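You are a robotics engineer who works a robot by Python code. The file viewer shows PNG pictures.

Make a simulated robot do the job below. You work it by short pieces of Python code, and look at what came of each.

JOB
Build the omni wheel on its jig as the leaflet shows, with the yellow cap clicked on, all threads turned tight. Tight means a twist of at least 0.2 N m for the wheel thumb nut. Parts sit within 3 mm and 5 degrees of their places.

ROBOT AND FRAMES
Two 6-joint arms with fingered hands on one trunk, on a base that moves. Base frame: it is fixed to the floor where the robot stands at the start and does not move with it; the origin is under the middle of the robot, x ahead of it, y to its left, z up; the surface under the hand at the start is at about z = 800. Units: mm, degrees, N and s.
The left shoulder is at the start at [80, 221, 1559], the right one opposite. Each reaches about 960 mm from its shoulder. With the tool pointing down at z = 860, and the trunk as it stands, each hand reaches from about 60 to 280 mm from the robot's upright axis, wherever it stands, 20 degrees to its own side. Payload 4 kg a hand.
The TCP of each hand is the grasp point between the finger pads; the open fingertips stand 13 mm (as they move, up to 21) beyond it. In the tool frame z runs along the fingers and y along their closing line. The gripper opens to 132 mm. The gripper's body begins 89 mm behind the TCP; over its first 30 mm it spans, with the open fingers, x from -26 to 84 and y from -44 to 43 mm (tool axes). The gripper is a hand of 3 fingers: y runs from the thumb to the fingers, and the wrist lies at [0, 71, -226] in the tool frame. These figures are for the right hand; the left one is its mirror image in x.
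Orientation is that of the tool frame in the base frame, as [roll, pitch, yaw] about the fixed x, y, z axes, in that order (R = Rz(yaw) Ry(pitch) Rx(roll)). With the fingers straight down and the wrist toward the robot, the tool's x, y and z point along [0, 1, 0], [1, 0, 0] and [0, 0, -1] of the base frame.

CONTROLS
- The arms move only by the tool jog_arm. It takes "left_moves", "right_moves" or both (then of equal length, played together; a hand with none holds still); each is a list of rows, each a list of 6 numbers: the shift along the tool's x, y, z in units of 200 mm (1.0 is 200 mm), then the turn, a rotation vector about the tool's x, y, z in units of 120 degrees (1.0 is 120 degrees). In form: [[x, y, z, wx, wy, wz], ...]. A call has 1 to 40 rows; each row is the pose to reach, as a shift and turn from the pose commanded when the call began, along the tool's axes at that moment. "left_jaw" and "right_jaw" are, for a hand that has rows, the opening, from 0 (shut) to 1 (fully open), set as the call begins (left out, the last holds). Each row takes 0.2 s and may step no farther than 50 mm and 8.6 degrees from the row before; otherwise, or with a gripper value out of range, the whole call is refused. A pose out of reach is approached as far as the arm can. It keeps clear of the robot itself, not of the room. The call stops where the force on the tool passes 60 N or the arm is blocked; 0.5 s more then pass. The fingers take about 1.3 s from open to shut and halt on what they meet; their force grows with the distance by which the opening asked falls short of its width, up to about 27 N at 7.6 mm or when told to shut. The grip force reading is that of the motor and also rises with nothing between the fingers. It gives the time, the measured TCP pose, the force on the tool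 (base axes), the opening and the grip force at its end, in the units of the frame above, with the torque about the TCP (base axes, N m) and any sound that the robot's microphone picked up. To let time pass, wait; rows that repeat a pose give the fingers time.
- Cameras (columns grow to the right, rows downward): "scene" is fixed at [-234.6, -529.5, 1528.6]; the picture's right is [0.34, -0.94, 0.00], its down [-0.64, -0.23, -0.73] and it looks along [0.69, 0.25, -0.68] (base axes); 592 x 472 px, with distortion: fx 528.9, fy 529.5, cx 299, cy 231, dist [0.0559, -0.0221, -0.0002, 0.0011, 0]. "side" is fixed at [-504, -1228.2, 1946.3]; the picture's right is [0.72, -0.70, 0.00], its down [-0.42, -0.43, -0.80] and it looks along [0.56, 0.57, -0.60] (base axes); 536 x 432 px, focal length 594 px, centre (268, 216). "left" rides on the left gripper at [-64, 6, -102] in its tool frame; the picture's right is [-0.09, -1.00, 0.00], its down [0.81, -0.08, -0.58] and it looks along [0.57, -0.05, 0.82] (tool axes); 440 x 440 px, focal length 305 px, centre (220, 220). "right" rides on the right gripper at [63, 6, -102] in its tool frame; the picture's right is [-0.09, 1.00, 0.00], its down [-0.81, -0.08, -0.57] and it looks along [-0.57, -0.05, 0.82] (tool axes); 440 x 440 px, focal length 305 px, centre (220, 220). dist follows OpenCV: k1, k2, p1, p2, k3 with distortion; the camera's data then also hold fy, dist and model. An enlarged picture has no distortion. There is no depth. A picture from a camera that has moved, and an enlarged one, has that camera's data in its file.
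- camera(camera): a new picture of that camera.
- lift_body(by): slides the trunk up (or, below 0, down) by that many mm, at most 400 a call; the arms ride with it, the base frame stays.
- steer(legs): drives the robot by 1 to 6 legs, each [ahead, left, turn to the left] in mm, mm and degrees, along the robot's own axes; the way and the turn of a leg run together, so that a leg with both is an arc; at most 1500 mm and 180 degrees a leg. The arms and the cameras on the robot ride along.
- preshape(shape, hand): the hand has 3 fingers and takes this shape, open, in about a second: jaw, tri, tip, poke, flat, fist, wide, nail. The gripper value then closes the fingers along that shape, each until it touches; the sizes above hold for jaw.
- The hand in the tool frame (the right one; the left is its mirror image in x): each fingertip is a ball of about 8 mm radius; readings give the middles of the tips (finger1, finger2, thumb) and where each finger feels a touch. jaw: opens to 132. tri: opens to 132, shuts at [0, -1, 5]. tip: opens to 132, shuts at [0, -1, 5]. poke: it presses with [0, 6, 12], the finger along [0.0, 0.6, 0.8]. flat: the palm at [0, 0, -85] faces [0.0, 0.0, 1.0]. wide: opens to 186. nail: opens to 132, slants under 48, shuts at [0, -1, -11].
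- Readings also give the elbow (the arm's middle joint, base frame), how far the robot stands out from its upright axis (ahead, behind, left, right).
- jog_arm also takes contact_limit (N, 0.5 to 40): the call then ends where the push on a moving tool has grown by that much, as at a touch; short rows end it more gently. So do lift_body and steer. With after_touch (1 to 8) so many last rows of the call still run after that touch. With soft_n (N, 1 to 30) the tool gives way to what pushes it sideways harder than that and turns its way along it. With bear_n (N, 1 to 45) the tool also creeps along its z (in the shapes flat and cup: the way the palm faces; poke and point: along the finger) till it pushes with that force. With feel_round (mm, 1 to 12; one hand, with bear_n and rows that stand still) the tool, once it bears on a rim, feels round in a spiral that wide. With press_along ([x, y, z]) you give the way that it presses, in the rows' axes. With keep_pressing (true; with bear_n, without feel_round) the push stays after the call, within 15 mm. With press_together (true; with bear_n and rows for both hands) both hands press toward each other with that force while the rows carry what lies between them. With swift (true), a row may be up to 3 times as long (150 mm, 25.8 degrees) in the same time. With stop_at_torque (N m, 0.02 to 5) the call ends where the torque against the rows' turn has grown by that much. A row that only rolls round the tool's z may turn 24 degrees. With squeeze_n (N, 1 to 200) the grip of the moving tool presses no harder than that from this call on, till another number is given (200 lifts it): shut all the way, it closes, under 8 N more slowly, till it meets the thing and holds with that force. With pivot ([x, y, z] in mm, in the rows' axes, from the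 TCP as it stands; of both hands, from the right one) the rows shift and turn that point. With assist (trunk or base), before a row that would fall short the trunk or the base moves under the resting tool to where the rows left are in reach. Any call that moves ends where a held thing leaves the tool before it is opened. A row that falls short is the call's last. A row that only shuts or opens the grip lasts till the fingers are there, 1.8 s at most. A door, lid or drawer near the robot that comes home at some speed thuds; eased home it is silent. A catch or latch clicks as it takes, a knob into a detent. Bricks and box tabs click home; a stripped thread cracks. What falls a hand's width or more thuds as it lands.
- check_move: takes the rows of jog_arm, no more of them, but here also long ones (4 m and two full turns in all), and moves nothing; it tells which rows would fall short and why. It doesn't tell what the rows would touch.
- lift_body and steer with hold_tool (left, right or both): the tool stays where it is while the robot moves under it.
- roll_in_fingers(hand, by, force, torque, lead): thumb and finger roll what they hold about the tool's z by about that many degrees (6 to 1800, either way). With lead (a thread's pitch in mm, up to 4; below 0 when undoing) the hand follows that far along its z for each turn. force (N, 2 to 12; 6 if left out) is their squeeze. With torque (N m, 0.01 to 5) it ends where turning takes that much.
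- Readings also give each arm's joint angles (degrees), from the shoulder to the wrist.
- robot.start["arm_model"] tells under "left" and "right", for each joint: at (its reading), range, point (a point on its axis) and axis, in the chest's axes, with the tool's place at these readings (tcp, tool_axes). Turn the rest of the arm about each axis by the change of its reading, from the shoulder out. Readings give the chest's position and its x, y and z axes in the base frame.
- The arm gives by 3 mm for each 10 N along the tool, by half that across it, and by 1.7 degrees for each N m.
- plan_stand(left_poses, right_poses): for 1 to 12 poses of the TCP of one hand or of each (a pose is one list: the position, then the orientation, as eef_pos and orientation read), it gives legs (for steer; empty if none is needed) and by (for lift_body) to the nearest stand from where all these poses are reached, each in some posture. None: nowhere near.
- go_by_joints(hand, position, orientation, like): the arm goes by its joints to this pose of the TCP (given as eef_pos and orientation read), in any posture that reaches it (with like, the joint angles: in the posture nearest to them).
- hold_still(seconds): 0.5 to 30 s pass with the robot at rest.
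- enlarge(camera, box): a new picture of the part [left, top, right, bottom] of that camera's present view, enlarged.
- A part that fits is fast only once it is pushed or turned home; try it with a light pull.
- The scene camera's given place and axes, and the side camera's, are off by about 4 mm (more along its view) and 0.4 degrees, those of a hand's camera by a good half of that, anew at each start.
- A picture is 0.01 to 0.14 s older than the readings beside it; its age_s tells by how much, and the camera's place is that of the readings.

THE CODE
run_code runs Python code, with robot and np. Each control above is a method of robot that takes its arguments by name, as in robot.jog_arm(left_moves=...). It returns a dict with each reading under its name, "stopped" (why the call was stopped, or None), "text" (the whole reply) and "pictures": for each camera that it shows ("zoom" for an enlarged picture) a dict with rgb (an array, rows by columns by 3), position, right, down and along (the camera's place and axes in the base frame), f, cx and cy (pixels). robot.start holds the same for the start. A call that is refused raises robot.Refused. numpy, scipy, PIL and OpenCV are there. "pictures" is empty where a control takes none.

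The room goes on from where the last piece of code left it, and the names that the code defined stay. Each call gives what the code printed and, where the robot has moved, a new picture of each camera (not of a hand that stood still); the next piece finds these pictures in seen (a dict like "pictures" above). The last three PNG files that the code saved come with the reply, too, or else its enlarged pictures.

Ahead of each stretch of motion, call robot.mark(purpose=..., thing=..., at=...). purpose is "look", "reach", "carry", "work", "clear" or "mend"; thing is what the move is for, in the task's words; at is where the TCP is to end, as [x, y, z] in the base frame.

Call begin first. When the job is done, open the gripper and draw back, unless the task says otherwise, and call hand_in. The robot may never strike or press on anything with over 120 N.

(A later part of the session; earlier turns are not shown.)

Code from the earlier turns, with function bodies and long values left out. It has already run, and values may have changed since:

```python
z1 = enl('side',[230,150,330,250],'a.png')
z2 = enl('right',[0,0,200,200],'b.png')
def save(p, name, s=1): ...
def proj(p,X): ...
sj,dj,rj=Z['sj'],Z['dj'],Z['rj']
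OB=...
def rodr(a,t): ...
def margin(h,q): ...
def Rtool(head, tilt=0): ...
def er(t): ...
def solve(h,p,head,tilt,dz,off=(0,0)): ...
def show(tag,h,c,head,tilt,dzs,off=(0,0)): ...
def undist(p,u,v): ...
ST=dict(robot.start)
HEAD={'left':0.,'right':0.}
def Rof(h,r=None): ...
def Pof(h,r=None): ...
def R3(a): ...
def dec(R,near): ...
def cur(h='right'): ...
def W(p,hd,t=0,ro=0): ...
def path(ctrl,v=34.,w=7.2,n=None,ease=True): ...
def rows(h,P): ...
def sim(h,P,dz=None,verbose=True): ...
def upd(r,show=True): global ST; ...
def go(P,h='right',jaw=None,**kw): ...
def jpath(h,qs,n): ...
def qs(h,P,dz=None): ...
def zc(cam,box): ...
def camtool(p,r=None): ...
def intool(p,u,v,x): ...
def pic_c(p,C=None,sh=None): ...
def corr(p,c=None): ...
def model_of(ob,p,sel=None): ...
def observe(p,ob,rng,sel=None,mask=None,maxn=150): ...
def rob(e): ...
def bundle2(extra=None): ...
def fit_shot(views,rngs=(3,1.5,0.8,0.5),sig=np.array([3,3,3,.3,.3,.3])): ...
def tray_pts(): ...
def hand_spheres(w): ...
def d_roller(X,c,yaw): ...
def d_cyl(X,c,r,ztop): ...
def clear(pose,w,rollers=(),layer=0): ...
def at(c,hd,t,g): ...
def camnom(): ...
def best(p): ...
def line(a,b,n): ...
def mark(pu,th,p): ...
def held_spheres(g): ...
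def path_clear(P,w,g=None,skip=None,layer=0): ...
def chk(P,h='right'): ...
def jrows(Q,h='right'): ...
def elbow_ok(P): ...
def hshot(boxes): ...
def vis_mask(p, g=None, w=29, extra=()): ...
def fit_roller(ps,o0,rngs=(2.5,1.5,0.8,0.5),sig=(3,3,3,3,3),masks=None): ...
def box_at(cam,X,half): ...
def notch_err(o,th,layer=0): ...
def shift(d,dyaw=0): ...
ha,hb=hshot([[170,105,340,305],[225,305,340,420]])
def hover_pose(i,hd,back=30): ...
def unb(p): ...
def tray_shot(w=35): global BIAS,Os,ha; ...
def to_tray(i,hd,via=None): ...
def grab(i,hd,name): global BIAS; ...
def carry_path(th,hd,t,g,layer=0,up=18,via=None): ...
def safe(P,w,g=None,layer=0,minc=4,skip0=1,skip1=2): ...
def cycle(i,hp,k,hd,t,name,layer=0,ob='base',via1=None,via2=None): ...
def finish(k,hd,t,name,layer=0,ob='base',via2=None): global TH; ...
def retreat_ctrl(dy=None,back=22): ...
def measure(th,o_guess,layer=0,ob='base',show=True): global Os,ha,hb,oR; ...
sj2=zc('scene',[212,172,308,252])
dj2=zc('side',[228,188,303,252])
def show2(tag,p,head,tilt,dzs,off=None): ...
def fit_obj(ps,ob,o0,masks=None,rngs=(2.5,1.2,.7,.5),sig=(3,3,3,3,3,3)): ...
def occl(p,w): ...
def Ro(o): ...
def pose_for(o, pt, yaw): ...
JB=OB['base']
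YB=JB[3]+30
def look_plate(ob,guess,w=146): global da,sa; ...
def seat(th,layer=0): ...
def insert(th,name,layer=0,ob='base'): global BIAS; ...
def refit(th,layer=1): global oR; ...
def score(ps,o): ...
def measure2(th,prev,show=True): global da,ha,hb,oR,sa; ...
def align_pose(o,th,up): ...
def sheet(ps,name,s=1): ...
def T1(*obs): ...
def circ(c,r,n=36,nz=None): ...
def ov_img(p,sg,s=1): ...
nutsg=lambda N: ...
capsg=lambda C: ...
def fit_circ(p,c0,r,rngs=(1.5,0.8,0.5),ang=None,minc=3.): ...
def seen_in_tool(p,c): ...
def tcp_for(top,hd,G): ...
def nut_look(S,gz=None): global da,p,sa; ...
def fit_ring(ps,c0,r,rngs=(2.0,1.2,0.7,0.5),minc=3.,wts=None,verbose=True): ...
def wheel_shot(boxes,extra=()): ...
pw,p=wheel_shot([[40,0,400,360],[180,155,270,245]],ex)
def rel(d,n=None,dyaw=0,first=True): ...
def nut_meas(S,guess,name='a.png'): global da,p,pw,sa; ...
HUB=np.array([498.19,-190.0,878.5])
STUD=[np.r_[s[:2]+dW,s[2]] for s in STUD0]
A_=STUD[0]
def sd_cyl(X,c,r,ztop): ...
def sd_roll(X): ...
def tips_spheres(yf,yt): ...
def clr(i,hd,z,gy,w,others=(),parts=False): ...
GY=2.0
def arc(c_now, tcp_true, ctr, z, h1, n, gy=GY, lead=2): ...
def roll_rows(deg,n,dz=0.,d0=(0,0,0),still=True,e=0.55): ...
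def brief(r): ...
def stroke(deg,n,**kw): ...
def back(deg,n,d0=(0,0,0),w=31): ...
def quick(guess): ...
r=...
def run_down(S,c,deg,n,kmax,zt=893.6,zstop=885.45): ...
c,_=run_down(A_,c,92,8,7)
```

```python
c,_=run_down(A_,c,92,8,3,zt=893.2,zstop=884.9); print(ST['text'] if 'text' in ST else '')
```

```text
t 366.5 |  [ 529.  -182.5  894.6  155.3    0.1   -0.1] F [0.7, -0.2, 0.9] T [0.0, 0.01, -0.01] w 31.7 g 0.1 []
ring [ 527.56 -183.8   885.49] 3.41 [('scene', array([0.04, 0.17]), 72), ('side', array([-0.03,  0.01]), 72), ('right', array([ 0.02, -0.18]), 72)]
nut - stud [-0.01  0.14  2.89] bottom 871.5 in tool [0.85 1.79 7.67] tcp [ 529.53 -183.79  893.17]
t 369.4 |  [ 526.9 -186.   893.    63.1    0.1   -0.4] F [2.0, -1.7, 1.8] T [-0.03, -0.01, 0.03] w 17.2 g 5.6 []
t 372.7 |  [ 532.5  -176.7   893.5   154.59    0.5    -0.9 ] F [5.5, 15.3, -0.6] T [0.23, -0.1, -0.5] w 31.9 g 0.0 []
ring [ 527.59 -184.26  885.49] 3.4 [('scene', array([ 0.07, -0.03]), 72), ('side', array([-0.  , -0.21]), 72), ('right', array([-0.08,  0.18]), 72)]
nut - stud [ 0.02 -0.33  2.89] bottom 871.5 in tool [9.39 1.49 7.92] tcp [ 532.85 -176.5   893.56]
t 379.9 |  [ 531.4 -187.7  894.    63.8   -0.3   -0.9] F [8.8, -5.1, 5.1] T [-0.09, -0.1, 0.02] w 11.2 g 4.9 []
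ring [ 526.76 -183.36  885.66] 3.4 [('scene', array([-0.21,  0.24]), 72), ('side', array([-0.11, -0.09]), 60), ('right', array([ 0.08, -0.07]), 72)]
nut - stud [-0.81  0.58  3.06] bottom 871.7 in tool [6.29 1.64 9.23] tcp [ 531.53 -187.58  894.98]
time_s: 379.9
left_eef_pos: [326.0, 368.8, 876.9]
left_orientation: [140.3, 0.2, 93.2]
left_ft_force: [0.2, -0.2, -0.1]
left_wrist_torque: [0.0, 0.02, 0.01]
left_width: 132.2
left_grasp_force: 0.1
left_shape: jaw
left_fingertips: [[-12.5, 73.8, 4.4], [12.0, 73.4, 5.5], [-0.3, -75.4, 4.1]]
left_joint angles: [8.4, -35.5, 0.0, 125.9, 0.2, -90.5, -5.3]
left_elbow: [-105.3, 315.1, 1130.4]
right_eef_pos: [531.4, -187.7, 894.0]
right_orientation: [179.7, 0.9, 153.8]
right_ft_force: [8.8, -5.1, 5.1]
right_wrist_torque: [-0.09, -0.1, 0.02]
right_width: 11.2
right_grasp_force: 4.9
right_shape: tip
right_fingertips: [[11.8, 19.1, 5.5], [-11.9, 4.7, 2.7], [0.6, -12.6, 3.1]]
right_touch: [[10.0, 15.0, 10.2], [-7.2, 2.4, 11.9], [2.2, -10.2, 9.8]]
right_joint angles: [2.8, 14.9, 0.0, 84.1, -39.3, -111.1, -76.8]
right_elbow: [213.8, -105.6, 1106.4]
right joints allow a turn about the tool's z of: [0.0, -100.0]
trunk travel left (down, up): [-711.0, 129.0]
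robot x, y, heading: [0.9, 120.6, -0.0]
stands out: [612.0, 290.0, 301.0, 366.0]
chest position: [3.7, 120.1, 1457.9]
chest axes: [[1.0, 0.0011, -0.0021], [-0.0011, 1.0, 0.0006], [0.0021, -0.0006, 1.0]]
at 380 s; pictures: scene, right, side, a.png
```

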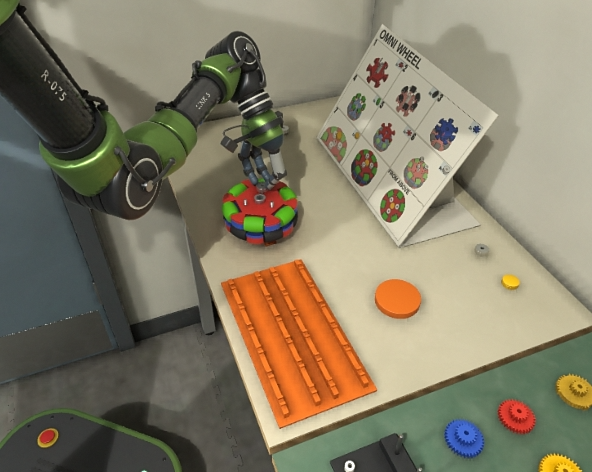

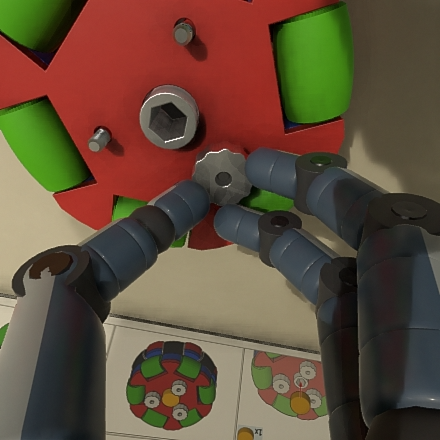

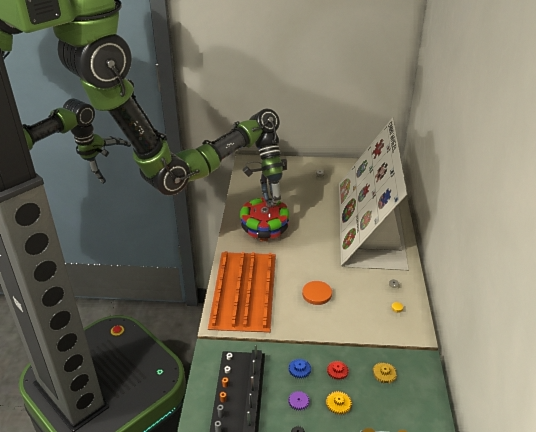

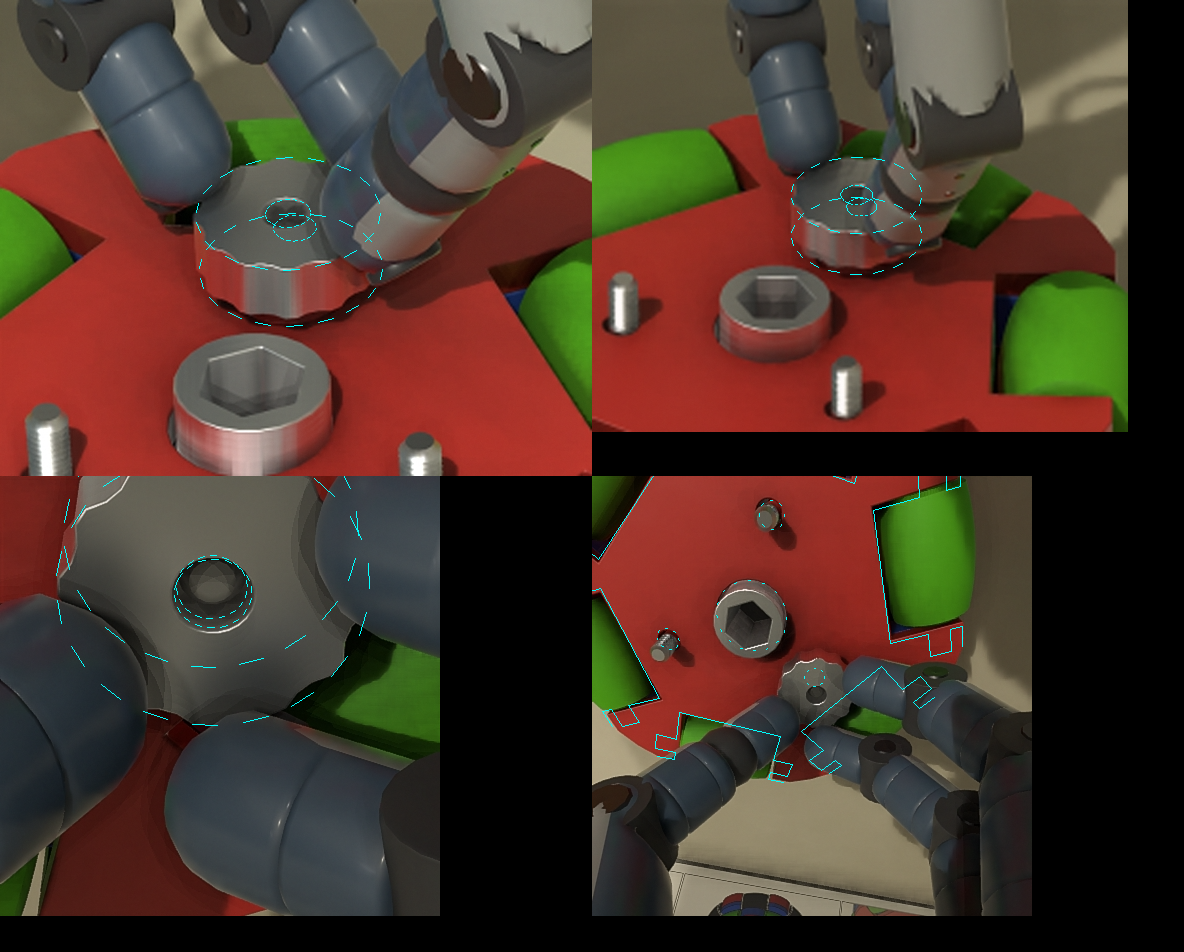

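```python
mark('mend','free the fingertips and re-centre on the first thumb nut',W(np.r_[A_[:2],890],110))
r=brief(robot.jog_arm(right_moves=[[0,0,-1.5/200,0,0,0]],right_jaw=36/132)); print(r['right_fingertips'],r.get('right_touch'))
o2=look_plate('top2',np.r_[OB['top2'],0,0],w=36); OB['top2']=np.array(o2[:4])
c=nut_meas(A_,c)
```

```text
t 381.7 |  [ 526.3 -184.4  894.9   63.3   -0.1   -0.1] F [0.3, 0.2, 0.7] T [0.02, 0.0, 0.01] w 36.3 g 0.1 []
[[12.0, 26.4, 4.9], [-11.8, 26.1, 5.2], [0.6, -26.9, 4.3]] None
plate [ 497.94 -189.37  871.21   17.28   -0.03   -0.29] [151, 179] off jig [-0.43  0.19] 5.620000351724514
ring [ 526.77 -180.6   885.26] 3.35 [('scene', array([-0.06,  0.07]), 72), ('side', array([-0.25,  0.  ]), 72), ('right', array([ 0.25, -0.14]), 72)]
nut - stud [-0.8   3.34  2.66] bottom 871.3 in tool [3.08 4.26 9.22] tcp [ 527.58 -185.8   894.48]
at 382 s; pictures: scene, right, side, b.png, c.png, a.png
```

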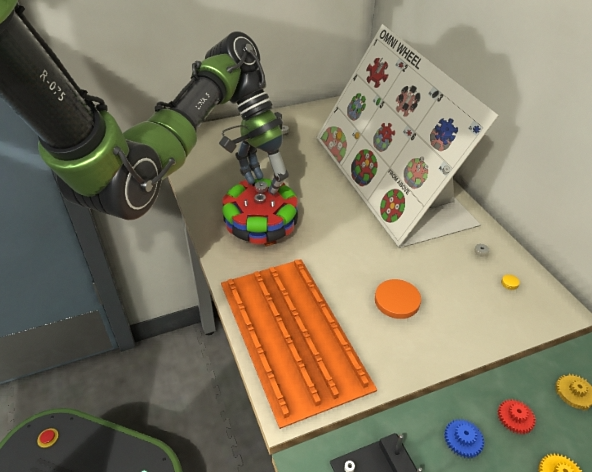

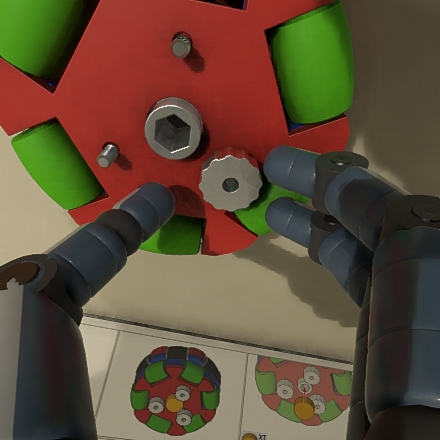

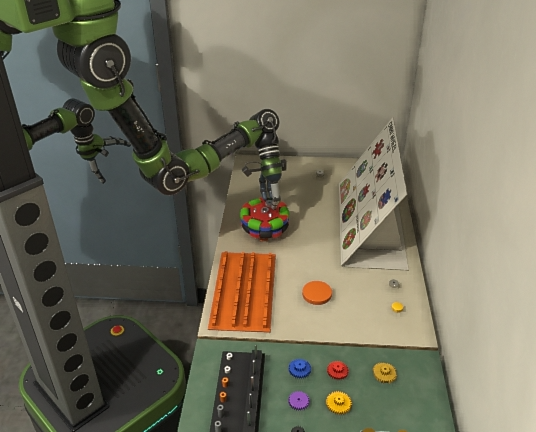

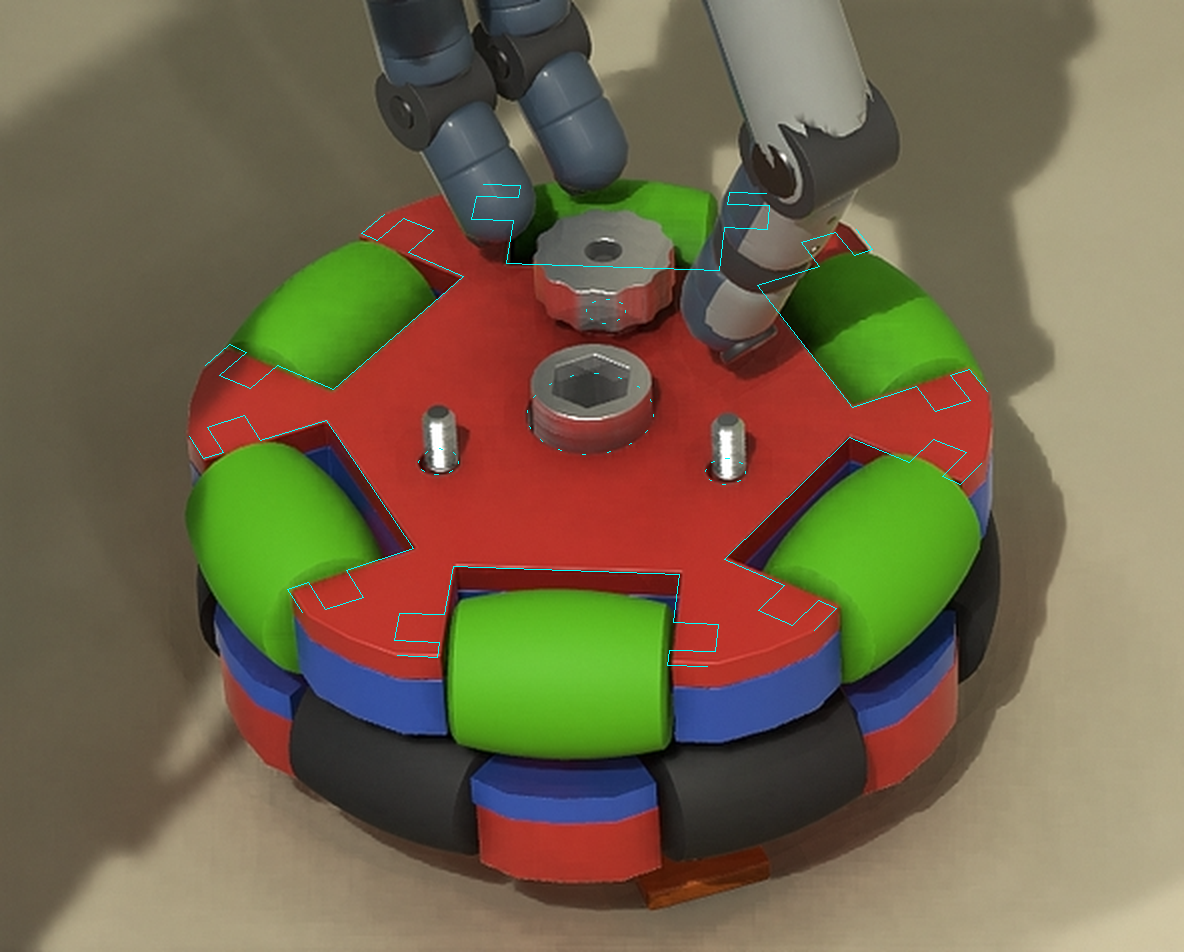

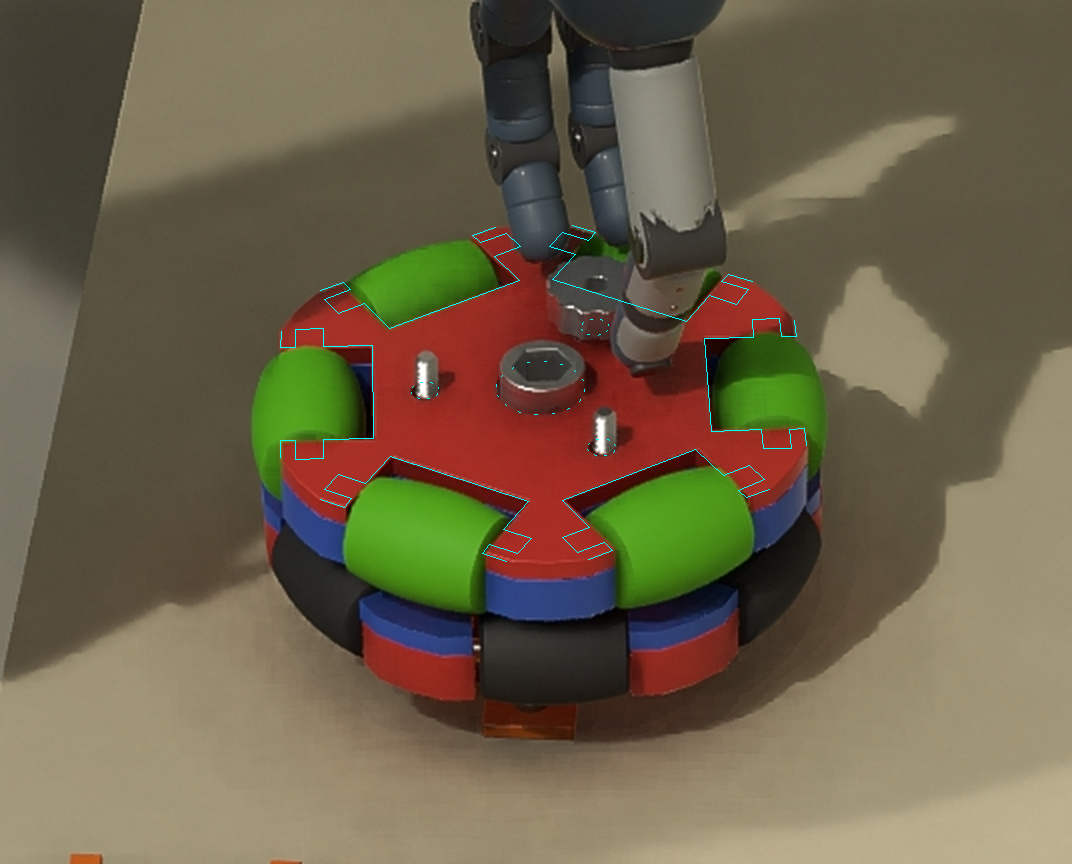

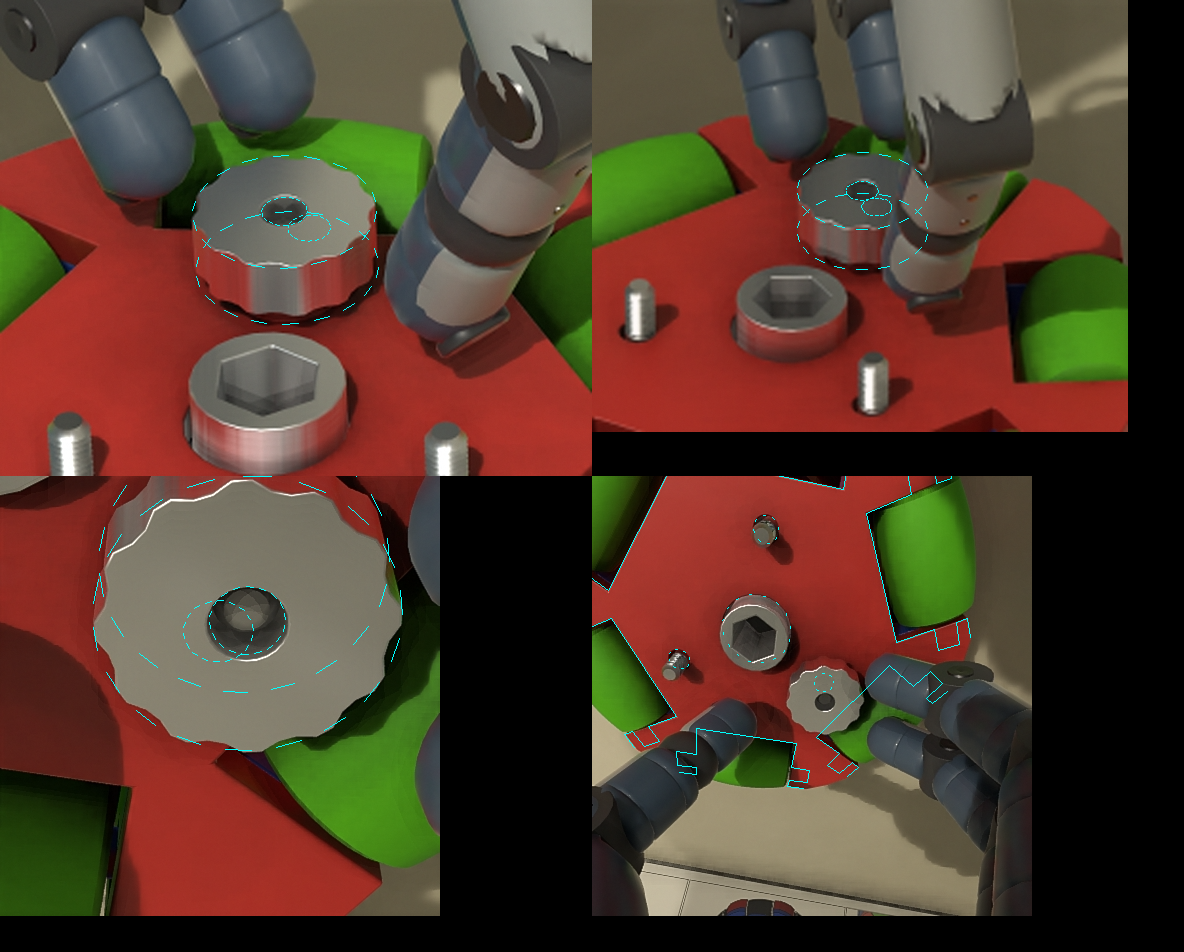

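```python
import os,glob
print(sorted(glob.glob('*.png')))
def ispic(v): return isinstance(v,dict) and 'rgb' in v and 'position' in v
found=[]
for k,v in list(globals().items()):
    if ispic(v): found.append((k,v))
    elif isinstance(v,(list,tuple)) and len(v) and len(v)<200:
        for j,x in enumerate(v):
            if ispic(x): found.append(('%s[%d]'%(k,j),x))
            elif isinstance(x,(list,tuple)) and len(x) and ispic(x[0]): found.append(('%s[%d][0]'%(k,j),x[0]))
    elif isinstance(v,dict) and len(v)<200:
        for j,x in v.items():
            if ispic(x): found.append(('%s[%r]'%(k,j),x))
out=[]
for k,v in found:
    try:
        u=proj(v,np.r_[JB[:2],815])[0]; H,Wd=v['rgb'].shape[:2]
        if 0<u[0]<Wd and 0<u[1]<H: out.append((k,v.get('cam'),round(v['f'])))
    except Exception as e: pass
print(out)
```

```text
['a.png', 'b.png', 'c.png']
[("seen['scene']", None, 529), ("seen['right']", None, 305), ("seen['side']", None, 594), ('z1', None, 2564), ('z2', None, 672), ("Z['sj']", 'scene', 3152), ("Z['dj']", 'side', 4006), ("Z['rj']", 'right', 707), ('sj', 'scene', 3152), ('dj', 'side', 4006), ('rj', 'right', 707), ('SC', 'scene', 529), ('SD', 'side', 594), ('ha', 'right', 305), ('hb', 'right', 895), ('sj2', 'scene', 3152), ('dj2', 'side', 4006), ("ob_['p']", 'side', 3348), ('pw', 'right', 373), ('ph', 'right', 1119)]
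at 382 s; pictures: none, as the robot has not moved
```

```python
sheet([sj,dj,rj,z1],'a.png')
ph,=hshot([[140,95,210,165]]); save(ph,'b.png',2)
sheet([sj2,dj2,z2,hb],'c.png')
```

```text
at 382 s; pictures: a.png, b.png, c.png
```

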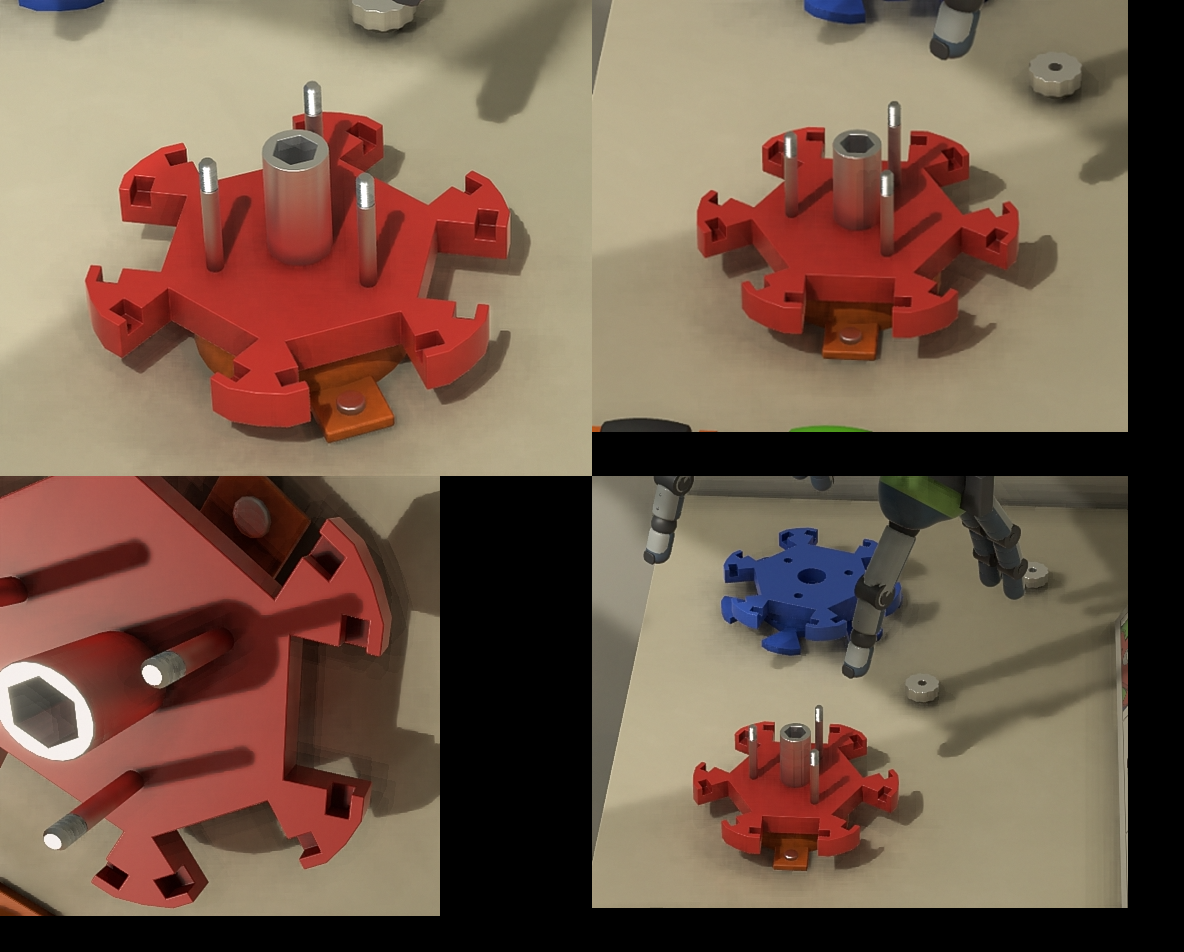

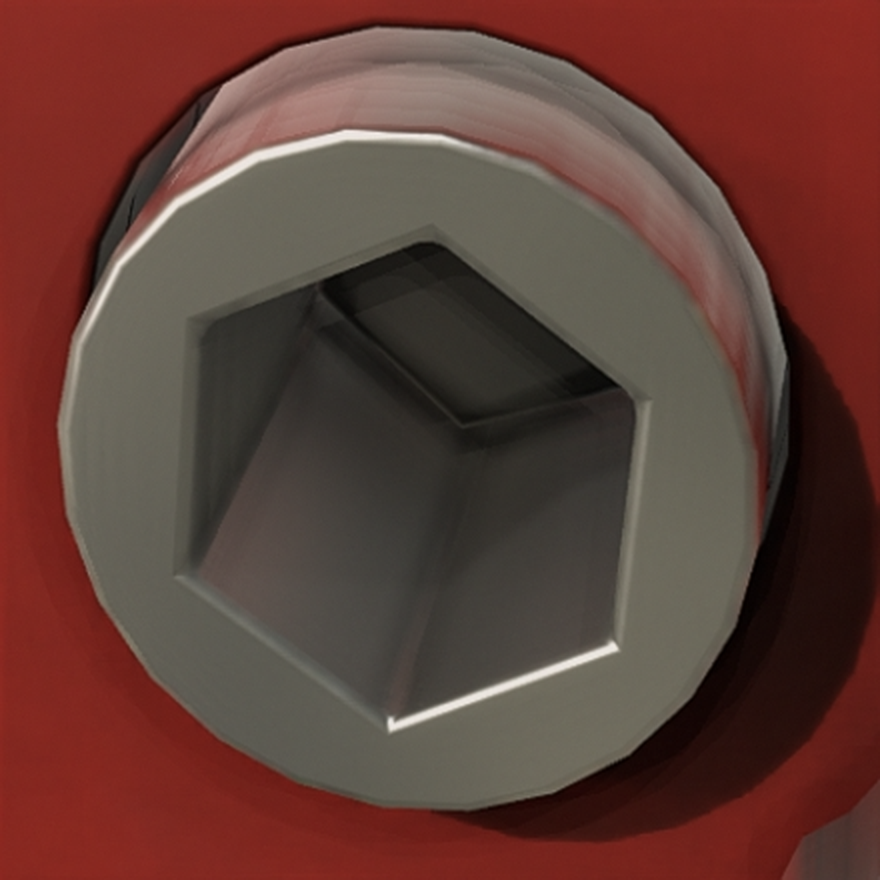

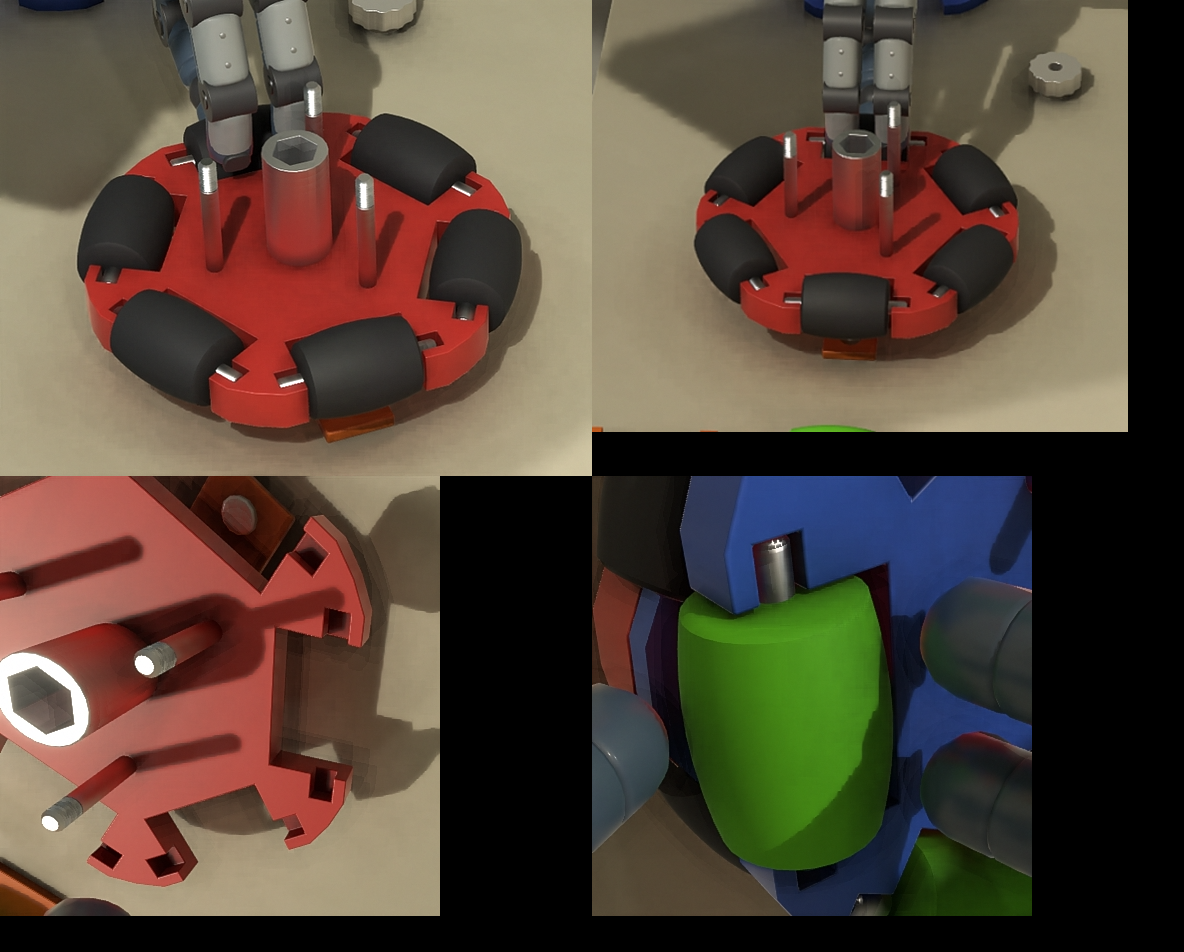

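```python
YB0=11.66
def refresh(w=32):
    global YB,STUD,HUB
    o2=look_plate('top2',np.r_[OB['top2'],0,0],w=w); OB['top2']=np.array(o2[:4]); YB=o2[3]
    HUB=np.r_[JB[:2],878.5]; STUD=[np.r_[(HUB+30*er(YB+120*k))[:2],882.6] for k in range(3)]
    OB['base']=np.r_[OB['base'][:3],YB-30]
    return o2
refresh(36); print(STUD)
print(' '.join('%d:%.1f'%(hd,clr(0,hd,888.7,2,32)) for hd in range(70,130,5)))
c=nut_meas(STUD[0],c); tt=best(p)
P=arc(cur(),tt,c,894.5,113,8,lead=2)
P[:,2]-=5.7*np.array([0,0,0.05,0.2,0.5,0.8,1,1])
print(P.round(1)); print([round(clr(0,d[3],d[2]+tt[2]-cur()[2],2,33),1) for d in P])
```

```text
plate [ 497.8  -189.41  871.27   17.92    0.07   -0.03] [240, 272] off jig [-0.57  0.15] 6.26234560878401
[array([ 526.91, -180.33,  882.6 ]), array([ 476.1 , -169.45,  882.6 ]), array([ 492.09, -218.89,  882.6 ])]
70:-1.0 75:-0.4 80:0.4 85:1.2 90:2.2 95:3.2 100:3.2 105:3.2 110:3.2 115:3.2 120:2.1 125:0.6
ring [ 526.81 -180.47  885.14] 3.38 [('scene', array([0.04, 0.02]), 72), ('side', array([-0.18, -0.  ]), 72), ('right', array([ 0.08, -0.03]), 72)]
nut - stud [-0.1  -0.15  2.54] bottom 871.1 in tool [2.89 4.52 9.36] tcp [ 527.34 -185.82  894.51]
[[ 525.7 -182.7  894.9   67.2   -0.    -0.1]
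 [ 525.2 -181.   894.9   74.2   -0.    -0. ]
 [ 525.5 -181.   894.6   81.2   -0.    -0. ]
 [ 525.7 -181.1  893.8   88.2   -0.    -0. ]
 [ 525.9 -181.   892.    95.2   -0.    -0. ]
 [ 526.2 -181.   890.3  102.2   -0.    -0. ]
 [ 526.4 -180.9  889.2  109.2   -0.    -0. ]
 [ 526.5 -180.9  889.2  113.    -0.    -0. ]]
[np.float64(4.5), np.float64(5.1), np.float64(5.6), np.float64(6.0), np.float64(5.9), np.float64(4.4), np.float64(3.3), np.float64(3.3)]
at 382 s; pictures: b.png, c.png, a.png
```

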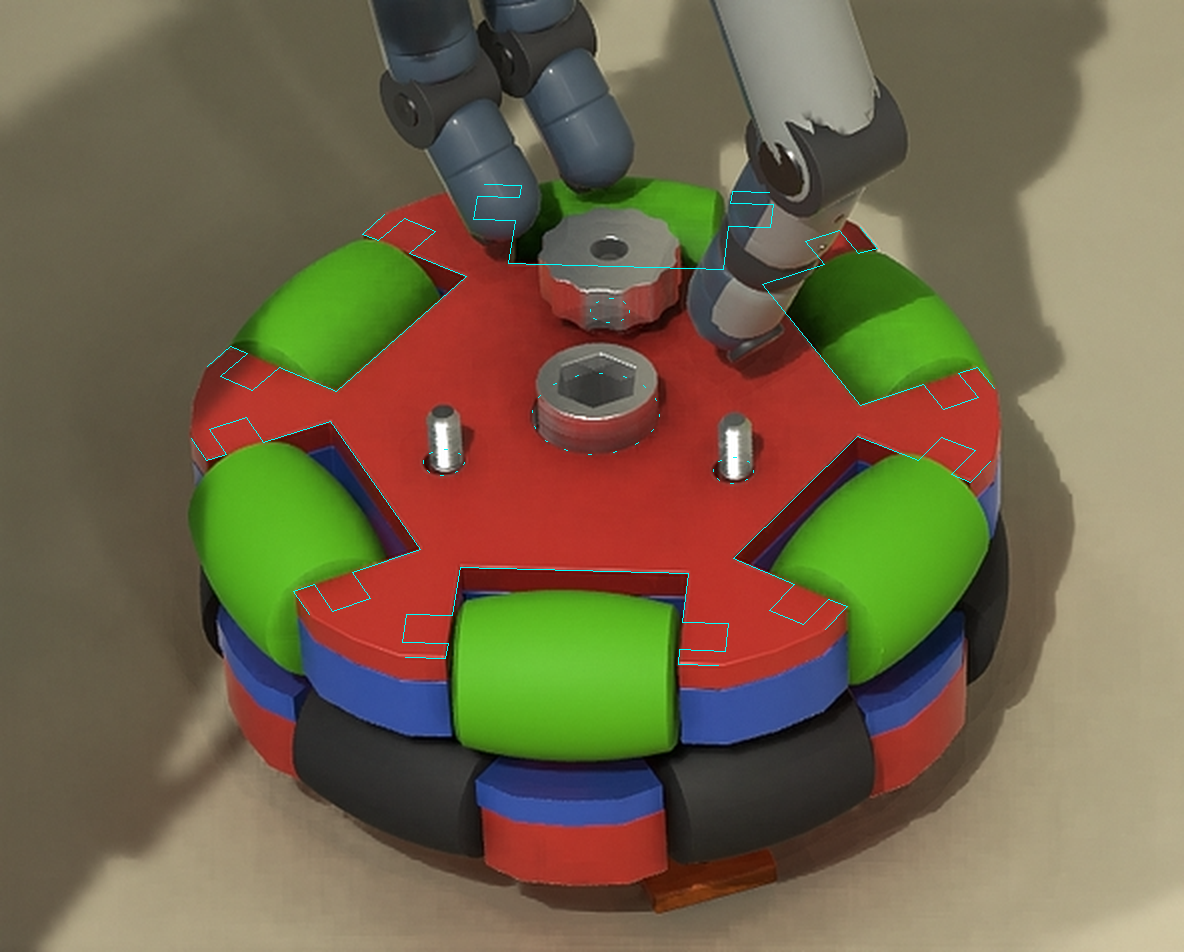

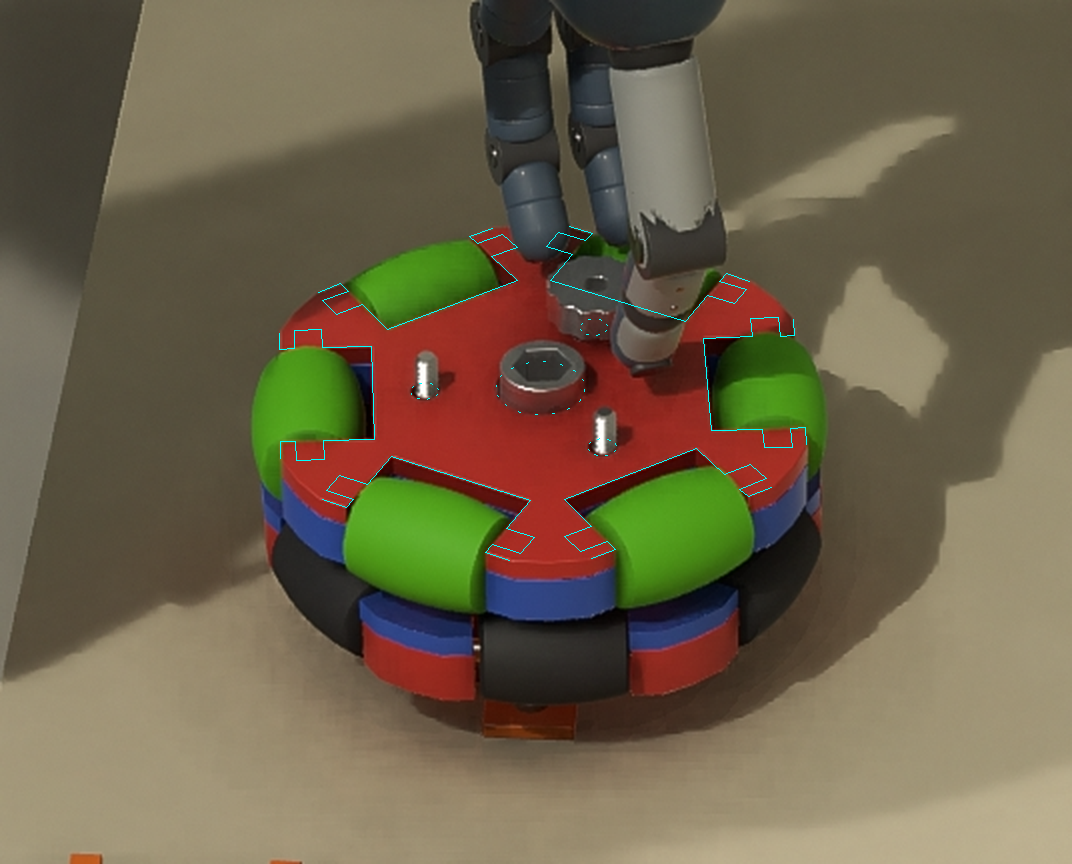

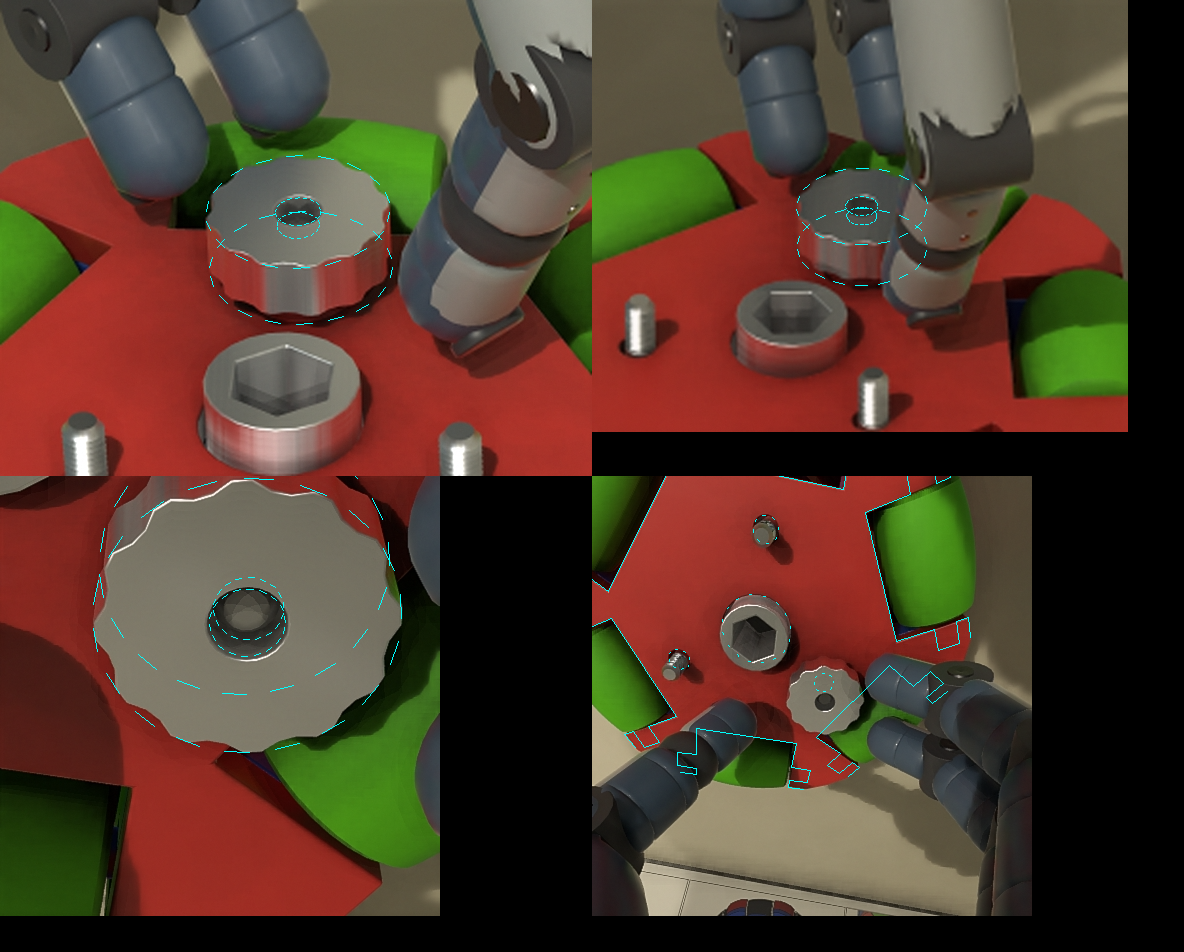

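```python
go(P,jaw=34/132,contact_limit=5)
c=nut_meas(STUD[0],c)
```

```text
t 384.0 stop None | pose [ 528.5 -181.5  889.5  113.     0.5   -0.2] F [-0.3, -0.5, 0.0] T [-0.04, -0.02, 0.0] w 33.5 g 0.0 tips [[11.7, 24.2, 5.2], [-12.1, 25.3, 5.3], [-0.1, -25.7, 3.9]]
ring [ 526.93 -180.39  885.1 ] 3.41 [('scene', array([0.01, 0.02]), 72), ('side', array([ 0.02, -0.03]), 72), ('right', array([-0.02,  0.  ]), 72)]
nut - stud [ 0.02 -0.06  2.5 ] bottom 871.1 in tool [0.34 2.31 4.48] tcp [ 528.12 -182.35  889.6 ]
at 384 s; pictures: scene, right, side, a.png
```

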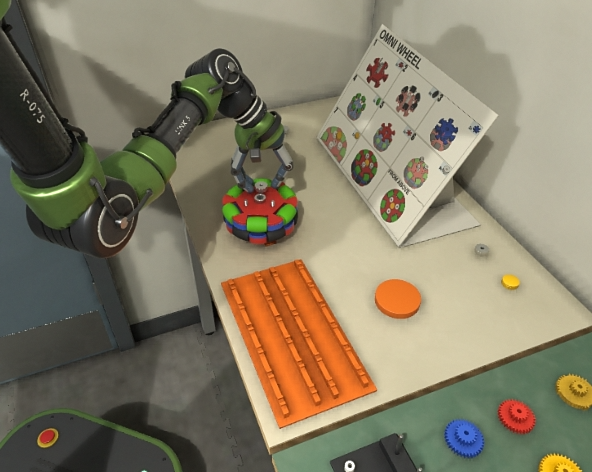

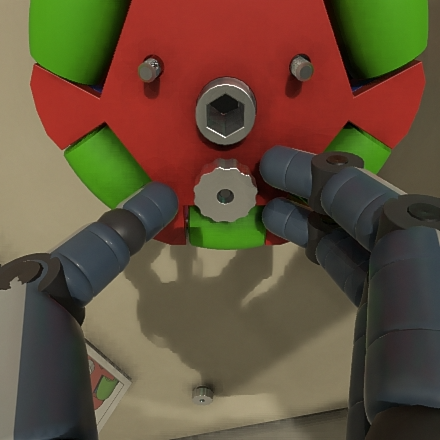

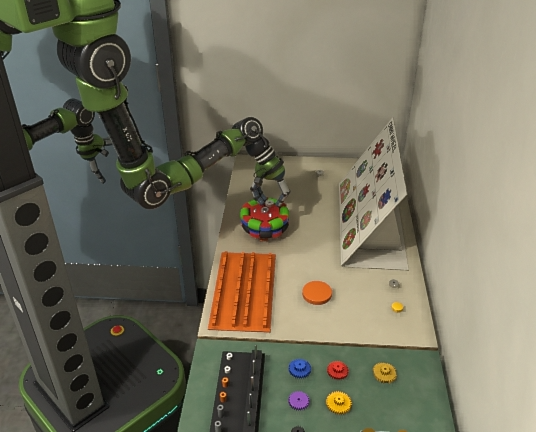

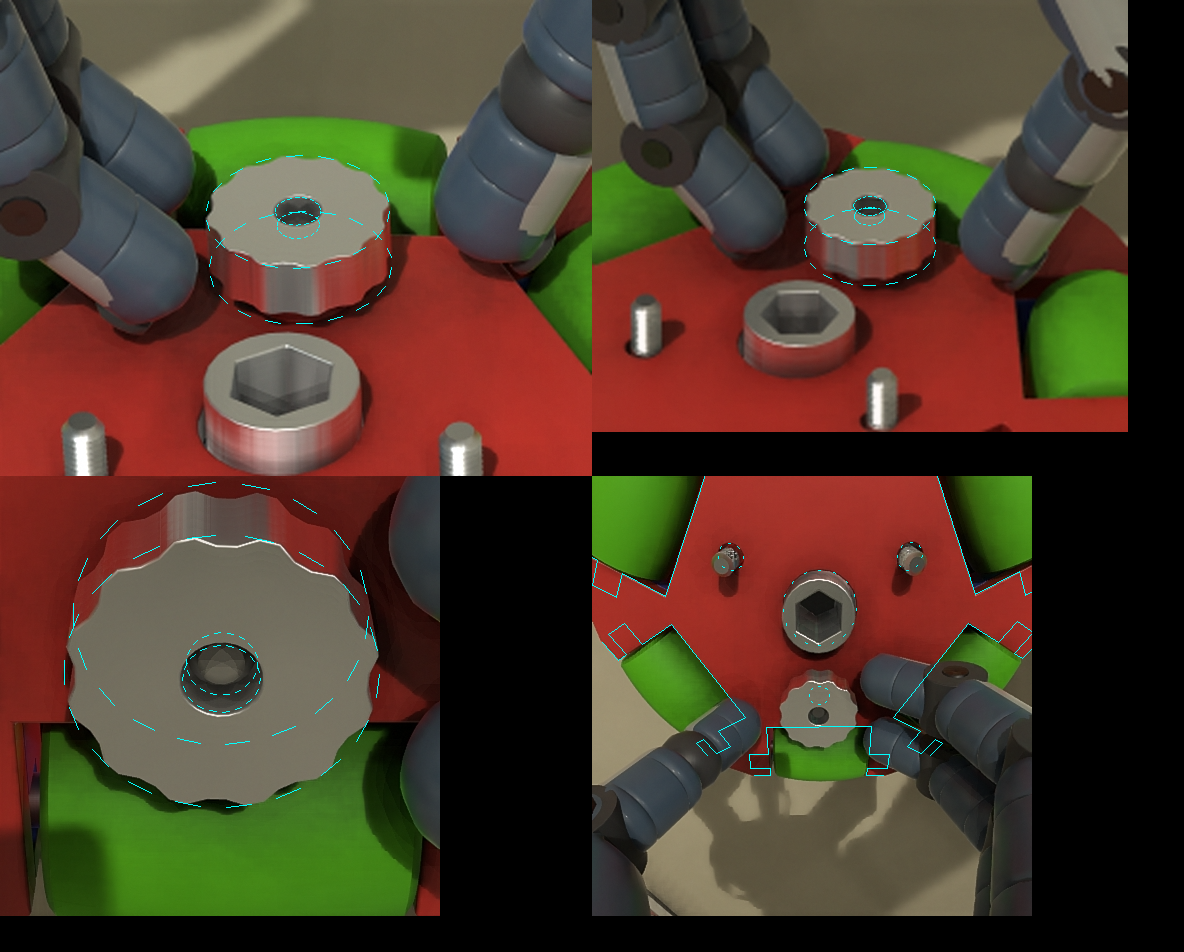

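```python
mark('work','tighten the first thumb nut',W(np.r_[STUD[0][:2],889],90))
def tighten(deg,n,dtan,rad,dz=0.8,T=0.28,sq=20):
    dt=Rof('right').T@(dtan*er(rad-90)); R=[[0,0,dz/200,0,0,0]]
    for k in range(n):
        g=min(1,(k+1)/4); R.append([g*dt[0]/200,g*dt[1]/200,dz/200,0,0,deg*(k+1)/n/120])
    r=robot.jog_arm(right_moves=[[float(v) for v in x] for x in R],right_jaw=0.0,pivot=[0,GY,0],squeeze_n=sq,stop_at_torque=T)
    brief(r); HEAD['right']=cur()[3]; print(r['right_fingertips'],r.get('right_touch'),r['stopped']); return r
r=tighten(34,15,3.2,YB)
o2=refresh(20); c=nut_meas(STUD[0],np.r_[STUD[0][:2],885.1])
```

```text
t 389.2 |  [ 525.8 -184.9  886.6   79.1    0.4    0. ] F [0.1, -2.0, 0.6] T [0.01, -0.01, 0.12] w 19.6 g 19.8 []
[[11.8, 16.9, 5.3], [-11.9, 15.6, 5.0], [-0.3, -15.7, 3.3]] [[9.5, 11.6, 5.0], [-8.4, 11.6, 5.0], [1.1, -11.1, 2.6]] None
plate [ 498.06 -188.99  870.9    13.62    0.27    0.05] [135, 134] off jig [-0.31  0.57] -4.301521624147394
ring [ 528.23 -182.96  884.36] 3.4 [('scene', array([0.09, 0.05]), 72), ('side', array([-0.22, -0.07]), 72), ('right', array([ 0.07, -0.03]), 72)]
nut - stud [ 0.71 -0.47  1.76] bottom 870.4 in tool [-0.3   2.43  2.89] tcp [ 527.48 -185.27  887.26]
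at 389 s; pictures: scene, right, side, b.png, c.png, a.png
```

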